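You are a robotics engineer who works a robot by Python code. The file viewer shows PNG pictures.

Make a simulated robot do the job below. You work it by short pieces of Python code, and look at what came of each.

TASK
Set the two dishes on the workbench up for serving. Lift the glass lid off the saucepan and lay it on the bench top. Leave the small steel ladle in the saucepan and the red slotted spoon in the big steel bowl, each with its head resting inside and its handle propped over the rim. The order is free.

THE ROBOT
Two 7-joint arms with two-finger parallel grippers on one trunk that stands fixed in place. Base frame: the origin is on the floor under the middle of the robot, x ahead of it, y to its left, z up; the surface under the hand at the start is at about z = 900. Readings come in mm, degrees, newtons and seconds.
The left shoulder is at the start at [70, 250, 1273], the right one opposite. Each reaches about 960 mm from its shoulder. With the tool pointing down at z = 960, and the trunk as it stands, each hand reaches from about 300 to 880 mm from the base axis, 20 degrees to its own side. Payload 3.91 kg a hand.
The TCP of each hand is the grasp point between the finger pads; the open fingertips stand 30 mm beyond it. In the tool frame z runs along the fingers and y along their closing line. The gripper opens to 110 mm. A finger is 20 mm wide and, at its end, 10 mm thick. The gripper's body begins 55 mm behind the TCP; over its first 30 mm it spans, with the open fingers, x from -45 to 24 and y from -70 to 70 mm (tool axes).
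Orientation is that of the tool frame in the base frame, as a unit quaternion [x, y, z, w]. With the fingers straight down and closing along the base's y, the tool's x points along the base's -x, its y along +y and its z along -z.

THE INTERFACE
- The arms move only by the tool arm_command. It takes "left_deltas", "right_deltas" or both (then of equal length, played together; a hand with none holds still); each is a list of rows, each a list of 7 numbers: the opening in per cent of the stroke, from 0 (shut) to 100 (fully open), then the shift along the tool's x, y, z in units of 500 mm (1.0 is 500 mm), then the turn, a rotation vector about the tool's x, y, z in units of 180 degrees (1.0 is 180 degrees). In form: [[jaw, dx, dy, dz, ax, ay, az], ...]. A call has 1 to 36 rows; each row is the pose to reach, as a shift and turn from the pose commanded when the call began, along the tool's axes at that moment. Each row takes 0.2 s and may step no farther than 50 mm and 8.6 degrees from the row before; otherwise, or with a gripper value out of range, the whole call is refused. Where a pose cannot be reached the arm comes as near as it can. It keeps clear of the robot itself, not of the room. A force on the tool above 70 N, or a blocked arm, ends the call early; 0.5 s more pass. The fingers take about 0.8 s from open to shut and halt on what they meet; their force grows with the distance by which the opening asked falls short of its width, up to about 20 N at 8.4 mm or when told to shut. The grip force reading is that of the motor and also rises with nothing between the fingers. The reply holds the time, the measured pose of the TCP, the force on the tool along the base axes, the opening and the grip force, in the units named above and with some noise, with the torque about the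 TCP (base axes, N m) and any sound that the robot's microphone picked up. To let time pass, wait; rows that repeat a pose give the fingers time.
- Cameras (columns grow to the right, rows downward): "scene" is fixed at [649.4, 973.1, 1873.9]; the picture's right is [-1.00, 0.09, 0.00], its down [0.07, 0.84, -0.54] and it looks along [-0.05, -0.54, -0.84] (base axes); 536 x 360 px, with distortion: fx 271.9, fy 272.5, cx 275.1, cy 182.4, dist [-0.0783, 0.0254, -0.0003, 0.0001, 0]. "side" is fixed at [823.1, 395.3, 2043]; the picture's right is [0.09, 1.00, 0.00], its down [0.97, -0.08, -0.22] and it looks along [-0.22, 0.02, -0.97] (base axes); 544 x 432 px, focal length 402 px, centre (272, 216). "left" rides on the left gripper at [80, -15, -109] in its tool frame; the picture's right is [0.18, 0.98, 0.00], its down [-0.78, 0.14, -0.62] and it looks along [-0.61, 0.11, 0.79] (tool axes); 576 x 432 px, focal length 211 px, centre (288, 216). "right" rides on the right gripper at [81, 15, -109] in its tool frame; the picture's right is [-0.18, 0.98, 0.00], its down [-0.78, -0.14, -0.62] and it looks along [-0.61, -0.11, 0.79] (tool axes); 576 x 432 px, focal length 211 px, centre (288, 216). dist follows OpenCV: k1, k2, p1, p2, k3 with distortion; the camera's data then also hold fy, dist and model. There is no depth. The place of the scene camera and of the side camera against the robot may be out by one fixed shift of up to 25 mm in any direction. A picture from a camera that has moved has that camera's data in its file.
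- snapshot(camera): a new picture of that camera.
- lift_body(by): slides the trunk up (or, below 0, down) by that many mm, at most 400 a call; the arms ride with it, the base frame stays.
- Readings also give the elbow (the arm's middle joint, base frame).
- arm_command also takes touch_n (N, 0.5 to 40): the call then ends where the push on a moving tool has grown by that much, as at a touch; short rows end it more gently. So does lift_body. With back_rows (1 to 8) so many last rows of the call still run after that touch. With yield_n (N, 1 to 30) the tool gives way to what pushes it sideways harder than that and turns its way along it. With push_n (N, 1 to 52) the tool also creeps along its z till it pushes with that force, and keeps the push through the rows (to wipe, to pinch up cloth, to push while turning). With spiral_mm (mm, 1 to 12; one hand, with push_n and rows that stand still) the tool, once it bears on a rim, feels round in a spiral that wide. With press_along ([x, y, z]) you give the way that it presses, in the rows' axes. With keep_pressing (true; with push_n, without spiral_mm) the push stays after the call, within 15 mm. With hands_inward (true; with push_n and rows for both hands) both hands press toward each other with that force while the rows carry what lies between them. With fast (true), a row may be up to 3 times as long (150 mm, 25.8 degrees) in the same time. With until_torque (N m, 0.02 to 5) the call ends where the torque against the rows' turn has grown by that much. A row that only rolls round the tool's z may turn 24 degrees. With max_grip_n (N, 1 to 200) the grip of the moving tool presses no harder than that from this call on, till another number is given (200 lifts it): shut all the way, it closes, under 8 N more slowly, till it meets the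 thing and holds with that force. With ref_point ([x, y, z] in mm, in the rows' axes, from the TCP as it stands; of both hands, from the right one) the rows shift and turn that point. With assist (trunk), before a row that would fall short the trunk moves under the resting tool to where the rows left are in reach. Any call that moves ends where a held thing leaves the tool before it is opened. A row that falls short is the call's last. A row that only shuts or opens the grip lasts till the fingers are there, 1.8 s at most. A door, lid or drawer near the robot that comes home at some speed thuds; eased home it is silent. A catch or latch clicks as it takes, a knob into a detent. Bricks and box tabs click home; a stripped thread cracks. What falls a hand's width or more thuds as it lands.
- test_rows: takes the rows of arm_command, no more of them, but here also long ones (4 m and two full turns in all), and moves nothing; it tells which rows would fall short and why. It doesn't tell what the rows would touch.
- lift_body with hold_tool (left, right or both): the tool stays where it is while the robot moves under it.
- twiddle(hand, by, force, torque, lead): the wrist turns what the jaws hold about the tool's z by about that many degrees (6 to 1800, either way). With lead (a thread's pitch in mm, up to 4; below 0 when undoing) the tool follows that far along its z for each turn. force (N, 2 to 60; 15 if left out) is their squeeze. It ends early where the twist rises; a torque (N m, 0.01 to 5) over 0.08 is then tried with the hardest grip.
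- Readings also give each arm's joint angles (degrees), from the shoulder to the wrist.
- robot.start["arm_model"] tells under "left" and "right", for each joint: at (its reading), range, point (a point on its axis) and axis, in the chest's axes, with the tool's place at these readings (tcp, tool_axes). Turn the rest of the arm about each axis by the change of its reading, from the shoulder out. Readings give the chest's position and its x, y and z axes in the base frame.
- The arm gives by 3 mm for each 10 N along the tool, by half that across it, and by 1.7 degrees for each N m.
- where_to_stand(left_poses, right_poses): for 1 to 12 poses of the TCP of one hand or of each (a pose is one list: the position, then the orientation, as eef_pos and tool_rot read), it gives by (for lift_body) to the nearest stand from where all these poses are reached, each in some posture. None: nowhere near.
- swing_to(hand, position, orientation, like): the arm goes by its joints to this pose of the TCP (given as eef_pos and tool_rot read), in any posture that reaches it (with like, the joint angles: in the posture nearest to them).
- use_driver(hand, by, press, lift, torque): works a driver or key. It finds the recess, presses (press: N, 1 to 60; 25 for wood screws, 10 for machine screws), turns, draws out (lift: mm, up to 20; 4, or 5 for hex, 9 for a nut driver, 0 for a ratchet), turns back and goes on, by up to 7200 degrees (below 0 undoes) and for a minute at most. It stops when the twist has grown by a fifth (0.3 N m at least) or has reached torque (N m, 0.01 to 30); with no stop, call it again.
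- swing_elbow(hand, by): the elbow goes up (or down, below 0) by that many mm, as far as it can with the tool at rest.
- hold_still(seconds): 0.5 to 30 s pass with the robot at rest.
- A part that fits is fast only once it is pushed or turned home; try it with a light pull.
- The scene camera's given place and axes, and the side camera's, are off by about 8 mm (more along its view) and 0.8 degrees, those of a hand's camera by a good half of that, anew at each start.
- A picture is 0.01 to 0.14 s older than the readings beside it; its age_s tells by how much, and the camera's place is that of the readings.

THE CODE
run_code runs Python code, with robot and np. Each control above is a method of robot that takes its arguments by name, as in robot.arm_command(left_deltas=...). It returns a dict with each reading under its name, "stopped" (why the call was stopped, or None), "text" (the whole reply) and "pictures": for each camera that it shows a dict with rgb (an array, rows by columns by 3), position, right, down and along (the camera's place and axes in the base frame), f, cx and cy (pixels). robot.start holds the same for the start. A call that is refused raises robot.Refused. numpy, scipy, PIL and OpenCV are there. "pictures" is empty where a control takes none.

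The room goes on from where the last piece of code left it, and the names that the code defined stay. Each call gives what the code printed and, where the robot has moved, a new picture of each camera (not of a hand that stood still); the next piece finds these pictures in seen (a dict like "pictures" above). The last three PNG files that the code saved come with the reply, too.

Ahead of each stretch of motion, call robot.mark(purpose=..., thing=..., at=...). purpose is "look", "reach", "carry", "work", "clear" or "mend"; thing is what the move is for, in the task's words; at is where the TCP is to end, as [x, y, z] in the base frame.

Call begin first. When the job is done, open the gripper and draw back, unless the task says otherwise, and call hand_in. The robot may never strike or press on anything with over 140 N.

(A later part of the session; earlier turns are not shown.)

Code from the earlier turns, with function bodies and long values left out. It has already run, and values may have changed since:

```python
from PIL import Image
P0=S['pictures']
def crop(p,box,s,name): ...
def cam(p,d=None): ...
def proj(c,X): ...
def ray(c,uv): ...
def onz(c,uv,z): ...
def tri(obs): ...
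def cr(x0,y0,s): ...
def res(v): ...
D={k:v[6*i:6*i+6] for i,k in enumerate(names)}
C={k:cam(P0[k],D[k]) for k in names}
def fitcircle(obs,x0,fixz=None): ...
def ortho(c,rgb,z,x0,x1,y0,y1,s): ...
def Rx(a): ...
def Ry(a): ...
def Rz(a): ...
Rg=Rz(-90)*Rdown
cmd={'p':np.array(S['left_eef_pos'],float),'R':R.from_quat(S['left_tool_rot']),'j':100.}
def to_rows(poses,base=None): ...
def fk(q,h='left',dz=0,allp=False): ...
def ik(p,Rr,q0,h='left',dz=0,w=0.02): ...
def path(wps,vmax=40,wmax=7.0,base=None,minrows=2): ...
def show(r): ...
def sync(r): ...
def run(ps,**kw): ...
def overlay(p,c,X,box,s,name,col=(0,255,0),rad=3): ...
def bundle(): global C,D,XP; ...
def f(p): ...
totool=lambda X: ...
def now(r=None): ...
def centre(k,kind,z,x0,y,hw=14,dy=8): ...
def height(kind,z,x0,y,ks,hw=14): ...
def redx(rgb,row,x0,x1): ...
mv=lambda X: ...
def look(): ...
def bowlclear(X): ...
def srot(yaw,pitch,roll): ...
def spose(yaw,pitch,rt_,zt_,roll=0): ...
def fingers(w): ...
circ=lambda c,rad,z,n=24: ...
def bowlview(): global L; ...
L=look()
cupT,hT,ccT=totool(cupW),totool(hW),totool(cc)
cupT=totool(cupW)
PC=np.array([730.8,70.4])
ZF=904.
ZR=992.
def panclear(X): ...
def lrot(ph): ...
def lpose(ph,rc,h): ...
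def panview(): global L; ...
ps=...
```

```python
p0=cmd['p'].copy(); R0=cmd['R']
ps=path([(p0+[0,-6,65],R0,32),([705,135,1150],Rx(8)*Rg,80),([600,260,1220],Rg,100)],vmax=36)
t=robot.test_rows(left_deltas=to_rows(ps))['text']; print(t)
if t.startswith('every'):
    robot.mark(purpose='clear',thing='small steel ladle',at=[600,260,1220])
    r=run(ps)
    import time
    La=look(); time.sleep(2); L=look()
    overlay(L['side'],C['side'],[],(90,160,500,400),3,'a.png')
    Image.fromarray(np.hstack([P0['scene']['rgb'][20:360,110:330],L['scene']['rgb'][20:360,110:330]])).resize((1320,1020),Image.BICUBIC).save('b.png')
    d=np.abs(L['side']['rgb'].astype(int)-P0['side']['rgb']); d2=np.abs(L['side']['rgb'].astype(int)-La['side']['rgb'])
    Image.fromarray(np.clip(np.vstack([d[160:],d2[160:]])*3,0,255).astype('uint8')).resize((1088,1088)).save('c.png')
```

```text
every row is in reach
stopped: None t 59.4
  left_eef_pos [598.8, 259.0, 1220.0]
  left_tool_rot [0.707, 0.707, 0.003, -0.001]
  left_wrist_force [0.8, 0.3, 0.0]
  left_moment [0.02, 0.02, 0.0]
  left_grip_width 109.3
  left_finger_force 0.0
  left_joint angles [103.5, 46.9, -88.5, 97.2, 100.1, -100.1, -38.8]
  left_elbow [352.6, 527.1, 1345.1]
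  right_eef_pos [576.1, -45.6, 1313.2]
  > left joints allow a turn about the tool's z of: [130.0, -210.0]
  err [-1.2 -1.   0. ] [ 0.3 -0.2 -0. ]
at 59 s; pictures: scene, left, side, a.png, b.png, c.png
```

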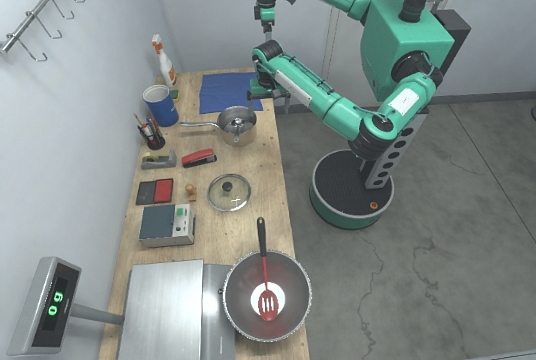

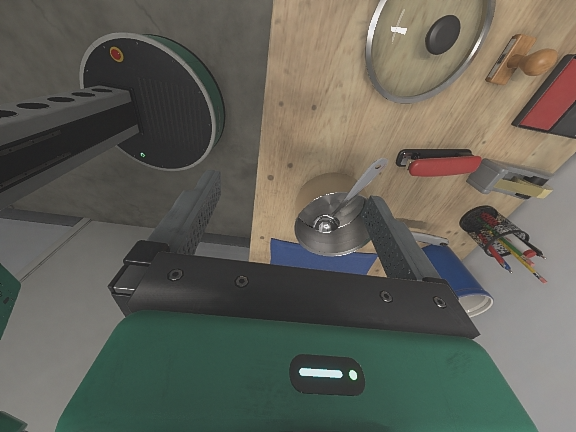

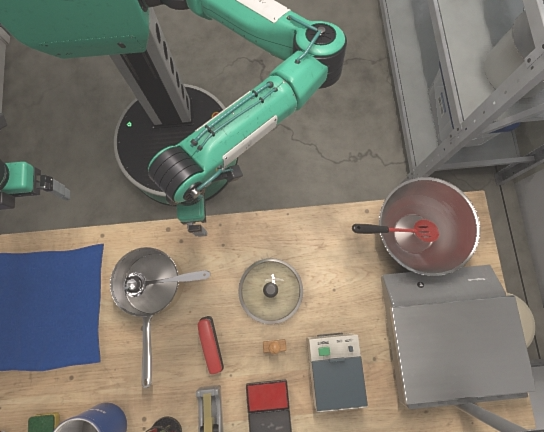

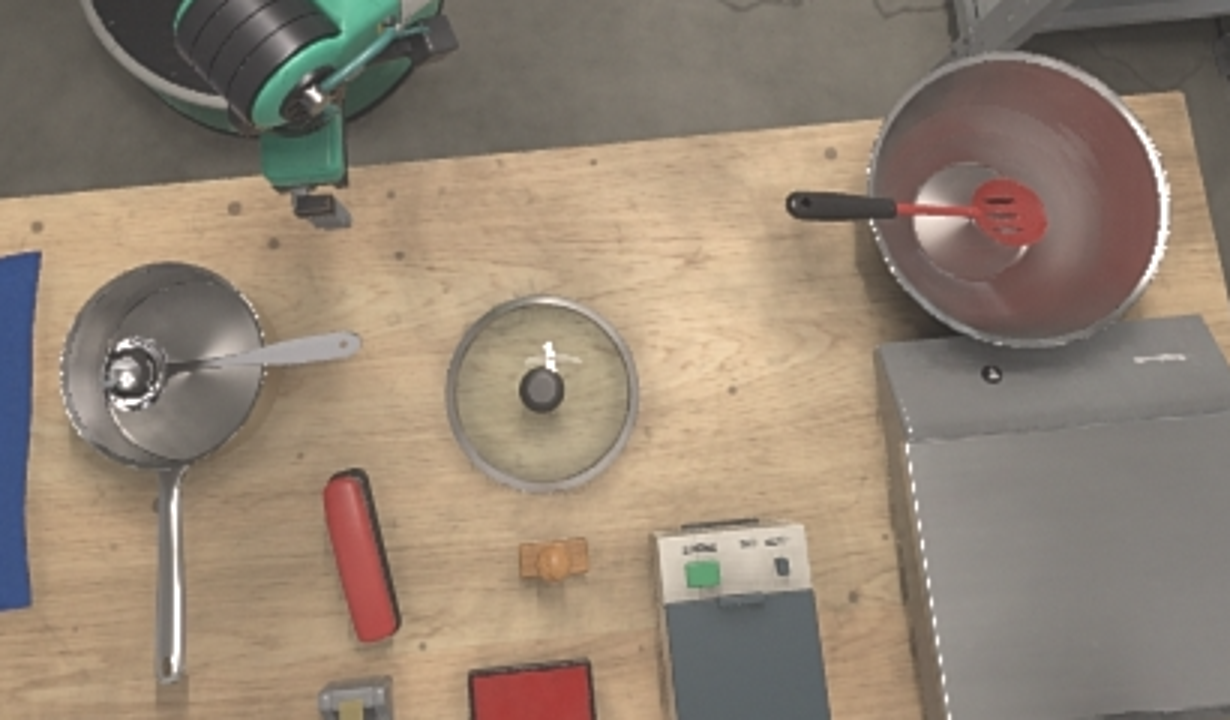

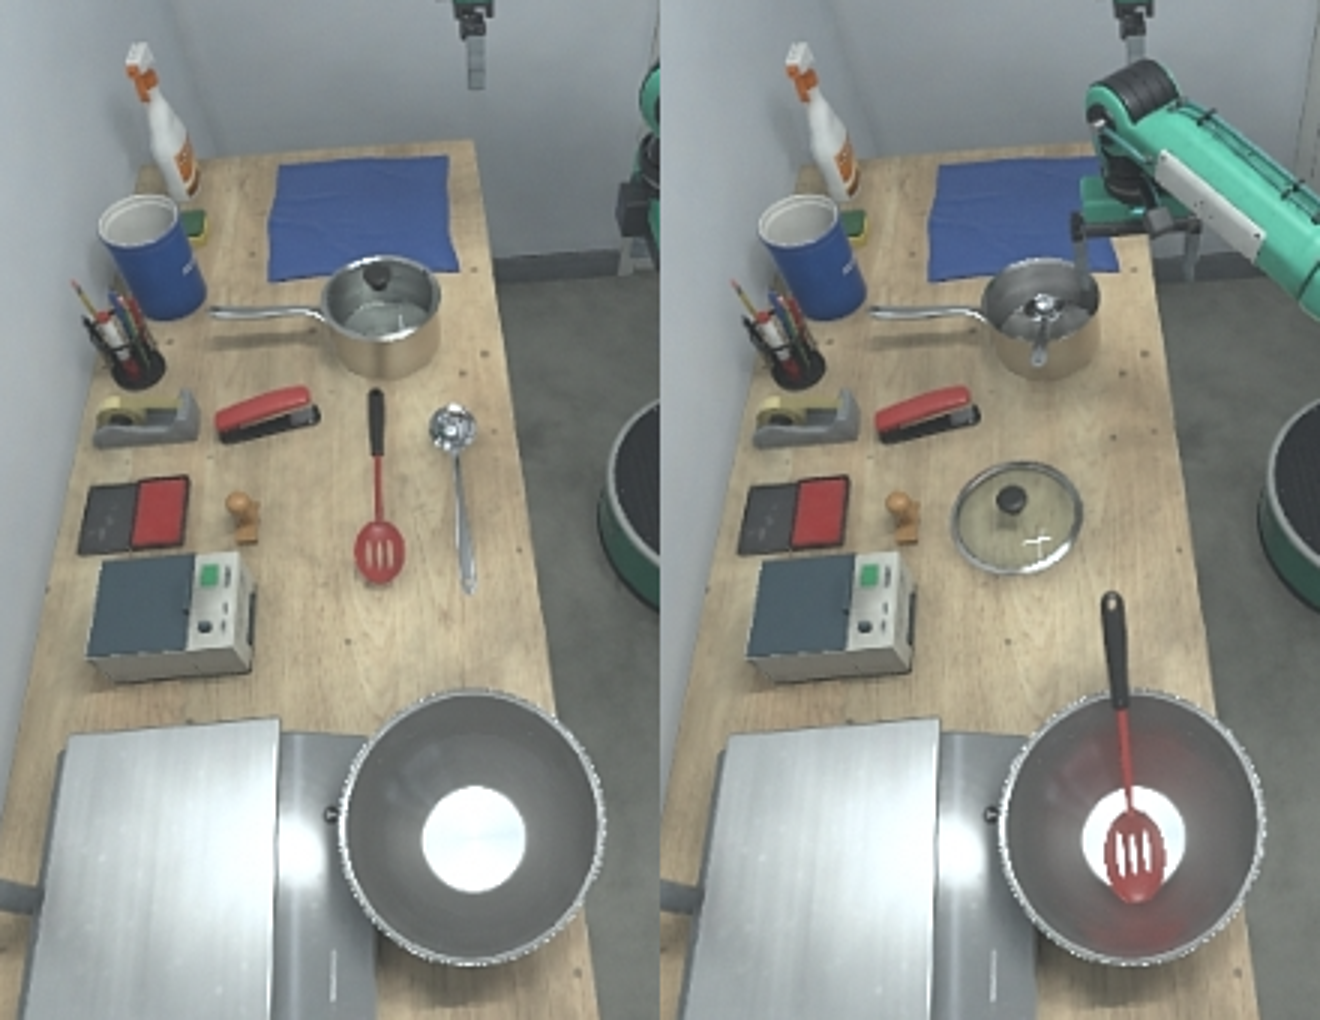

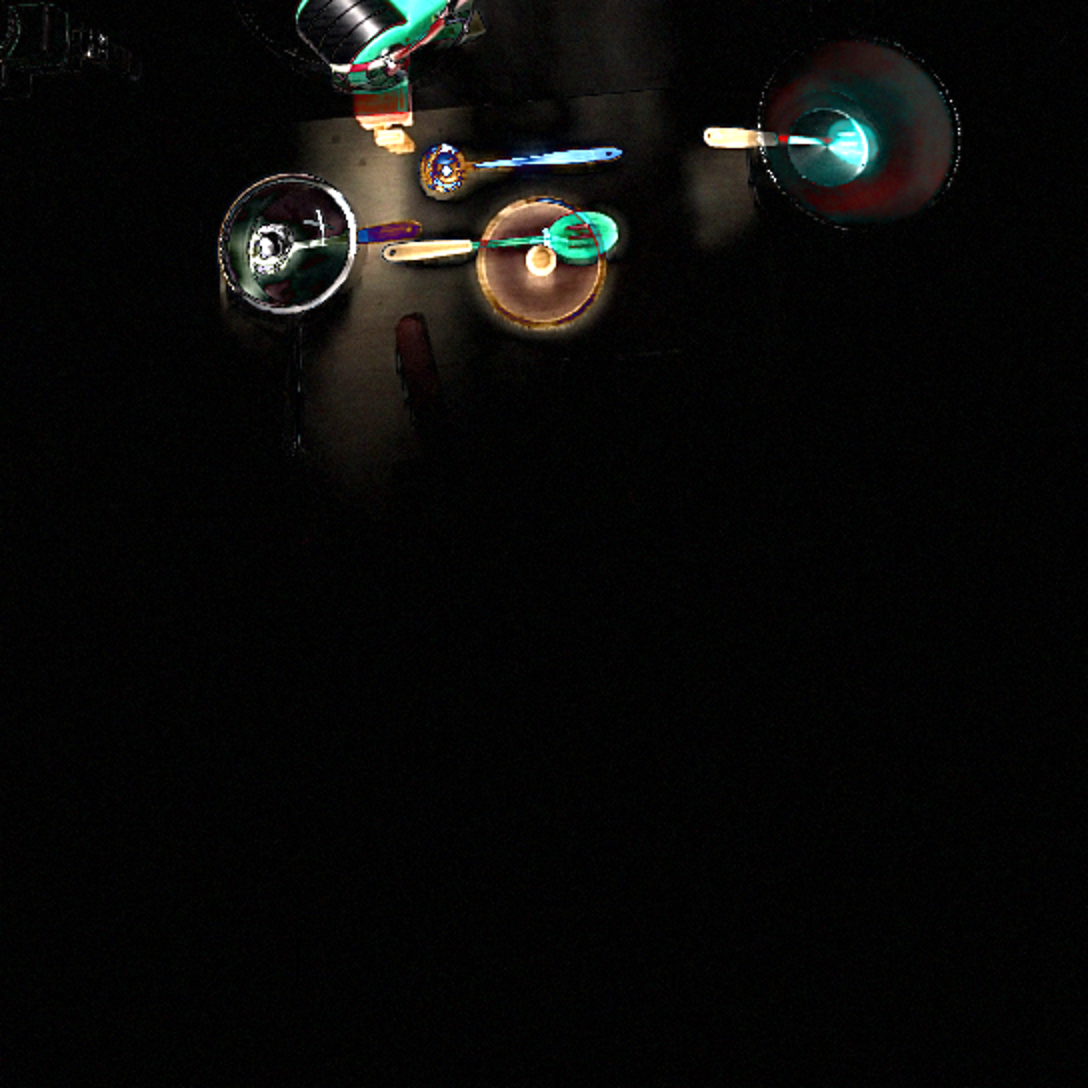

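Request:
hand_in()

```text
Handed in.
```

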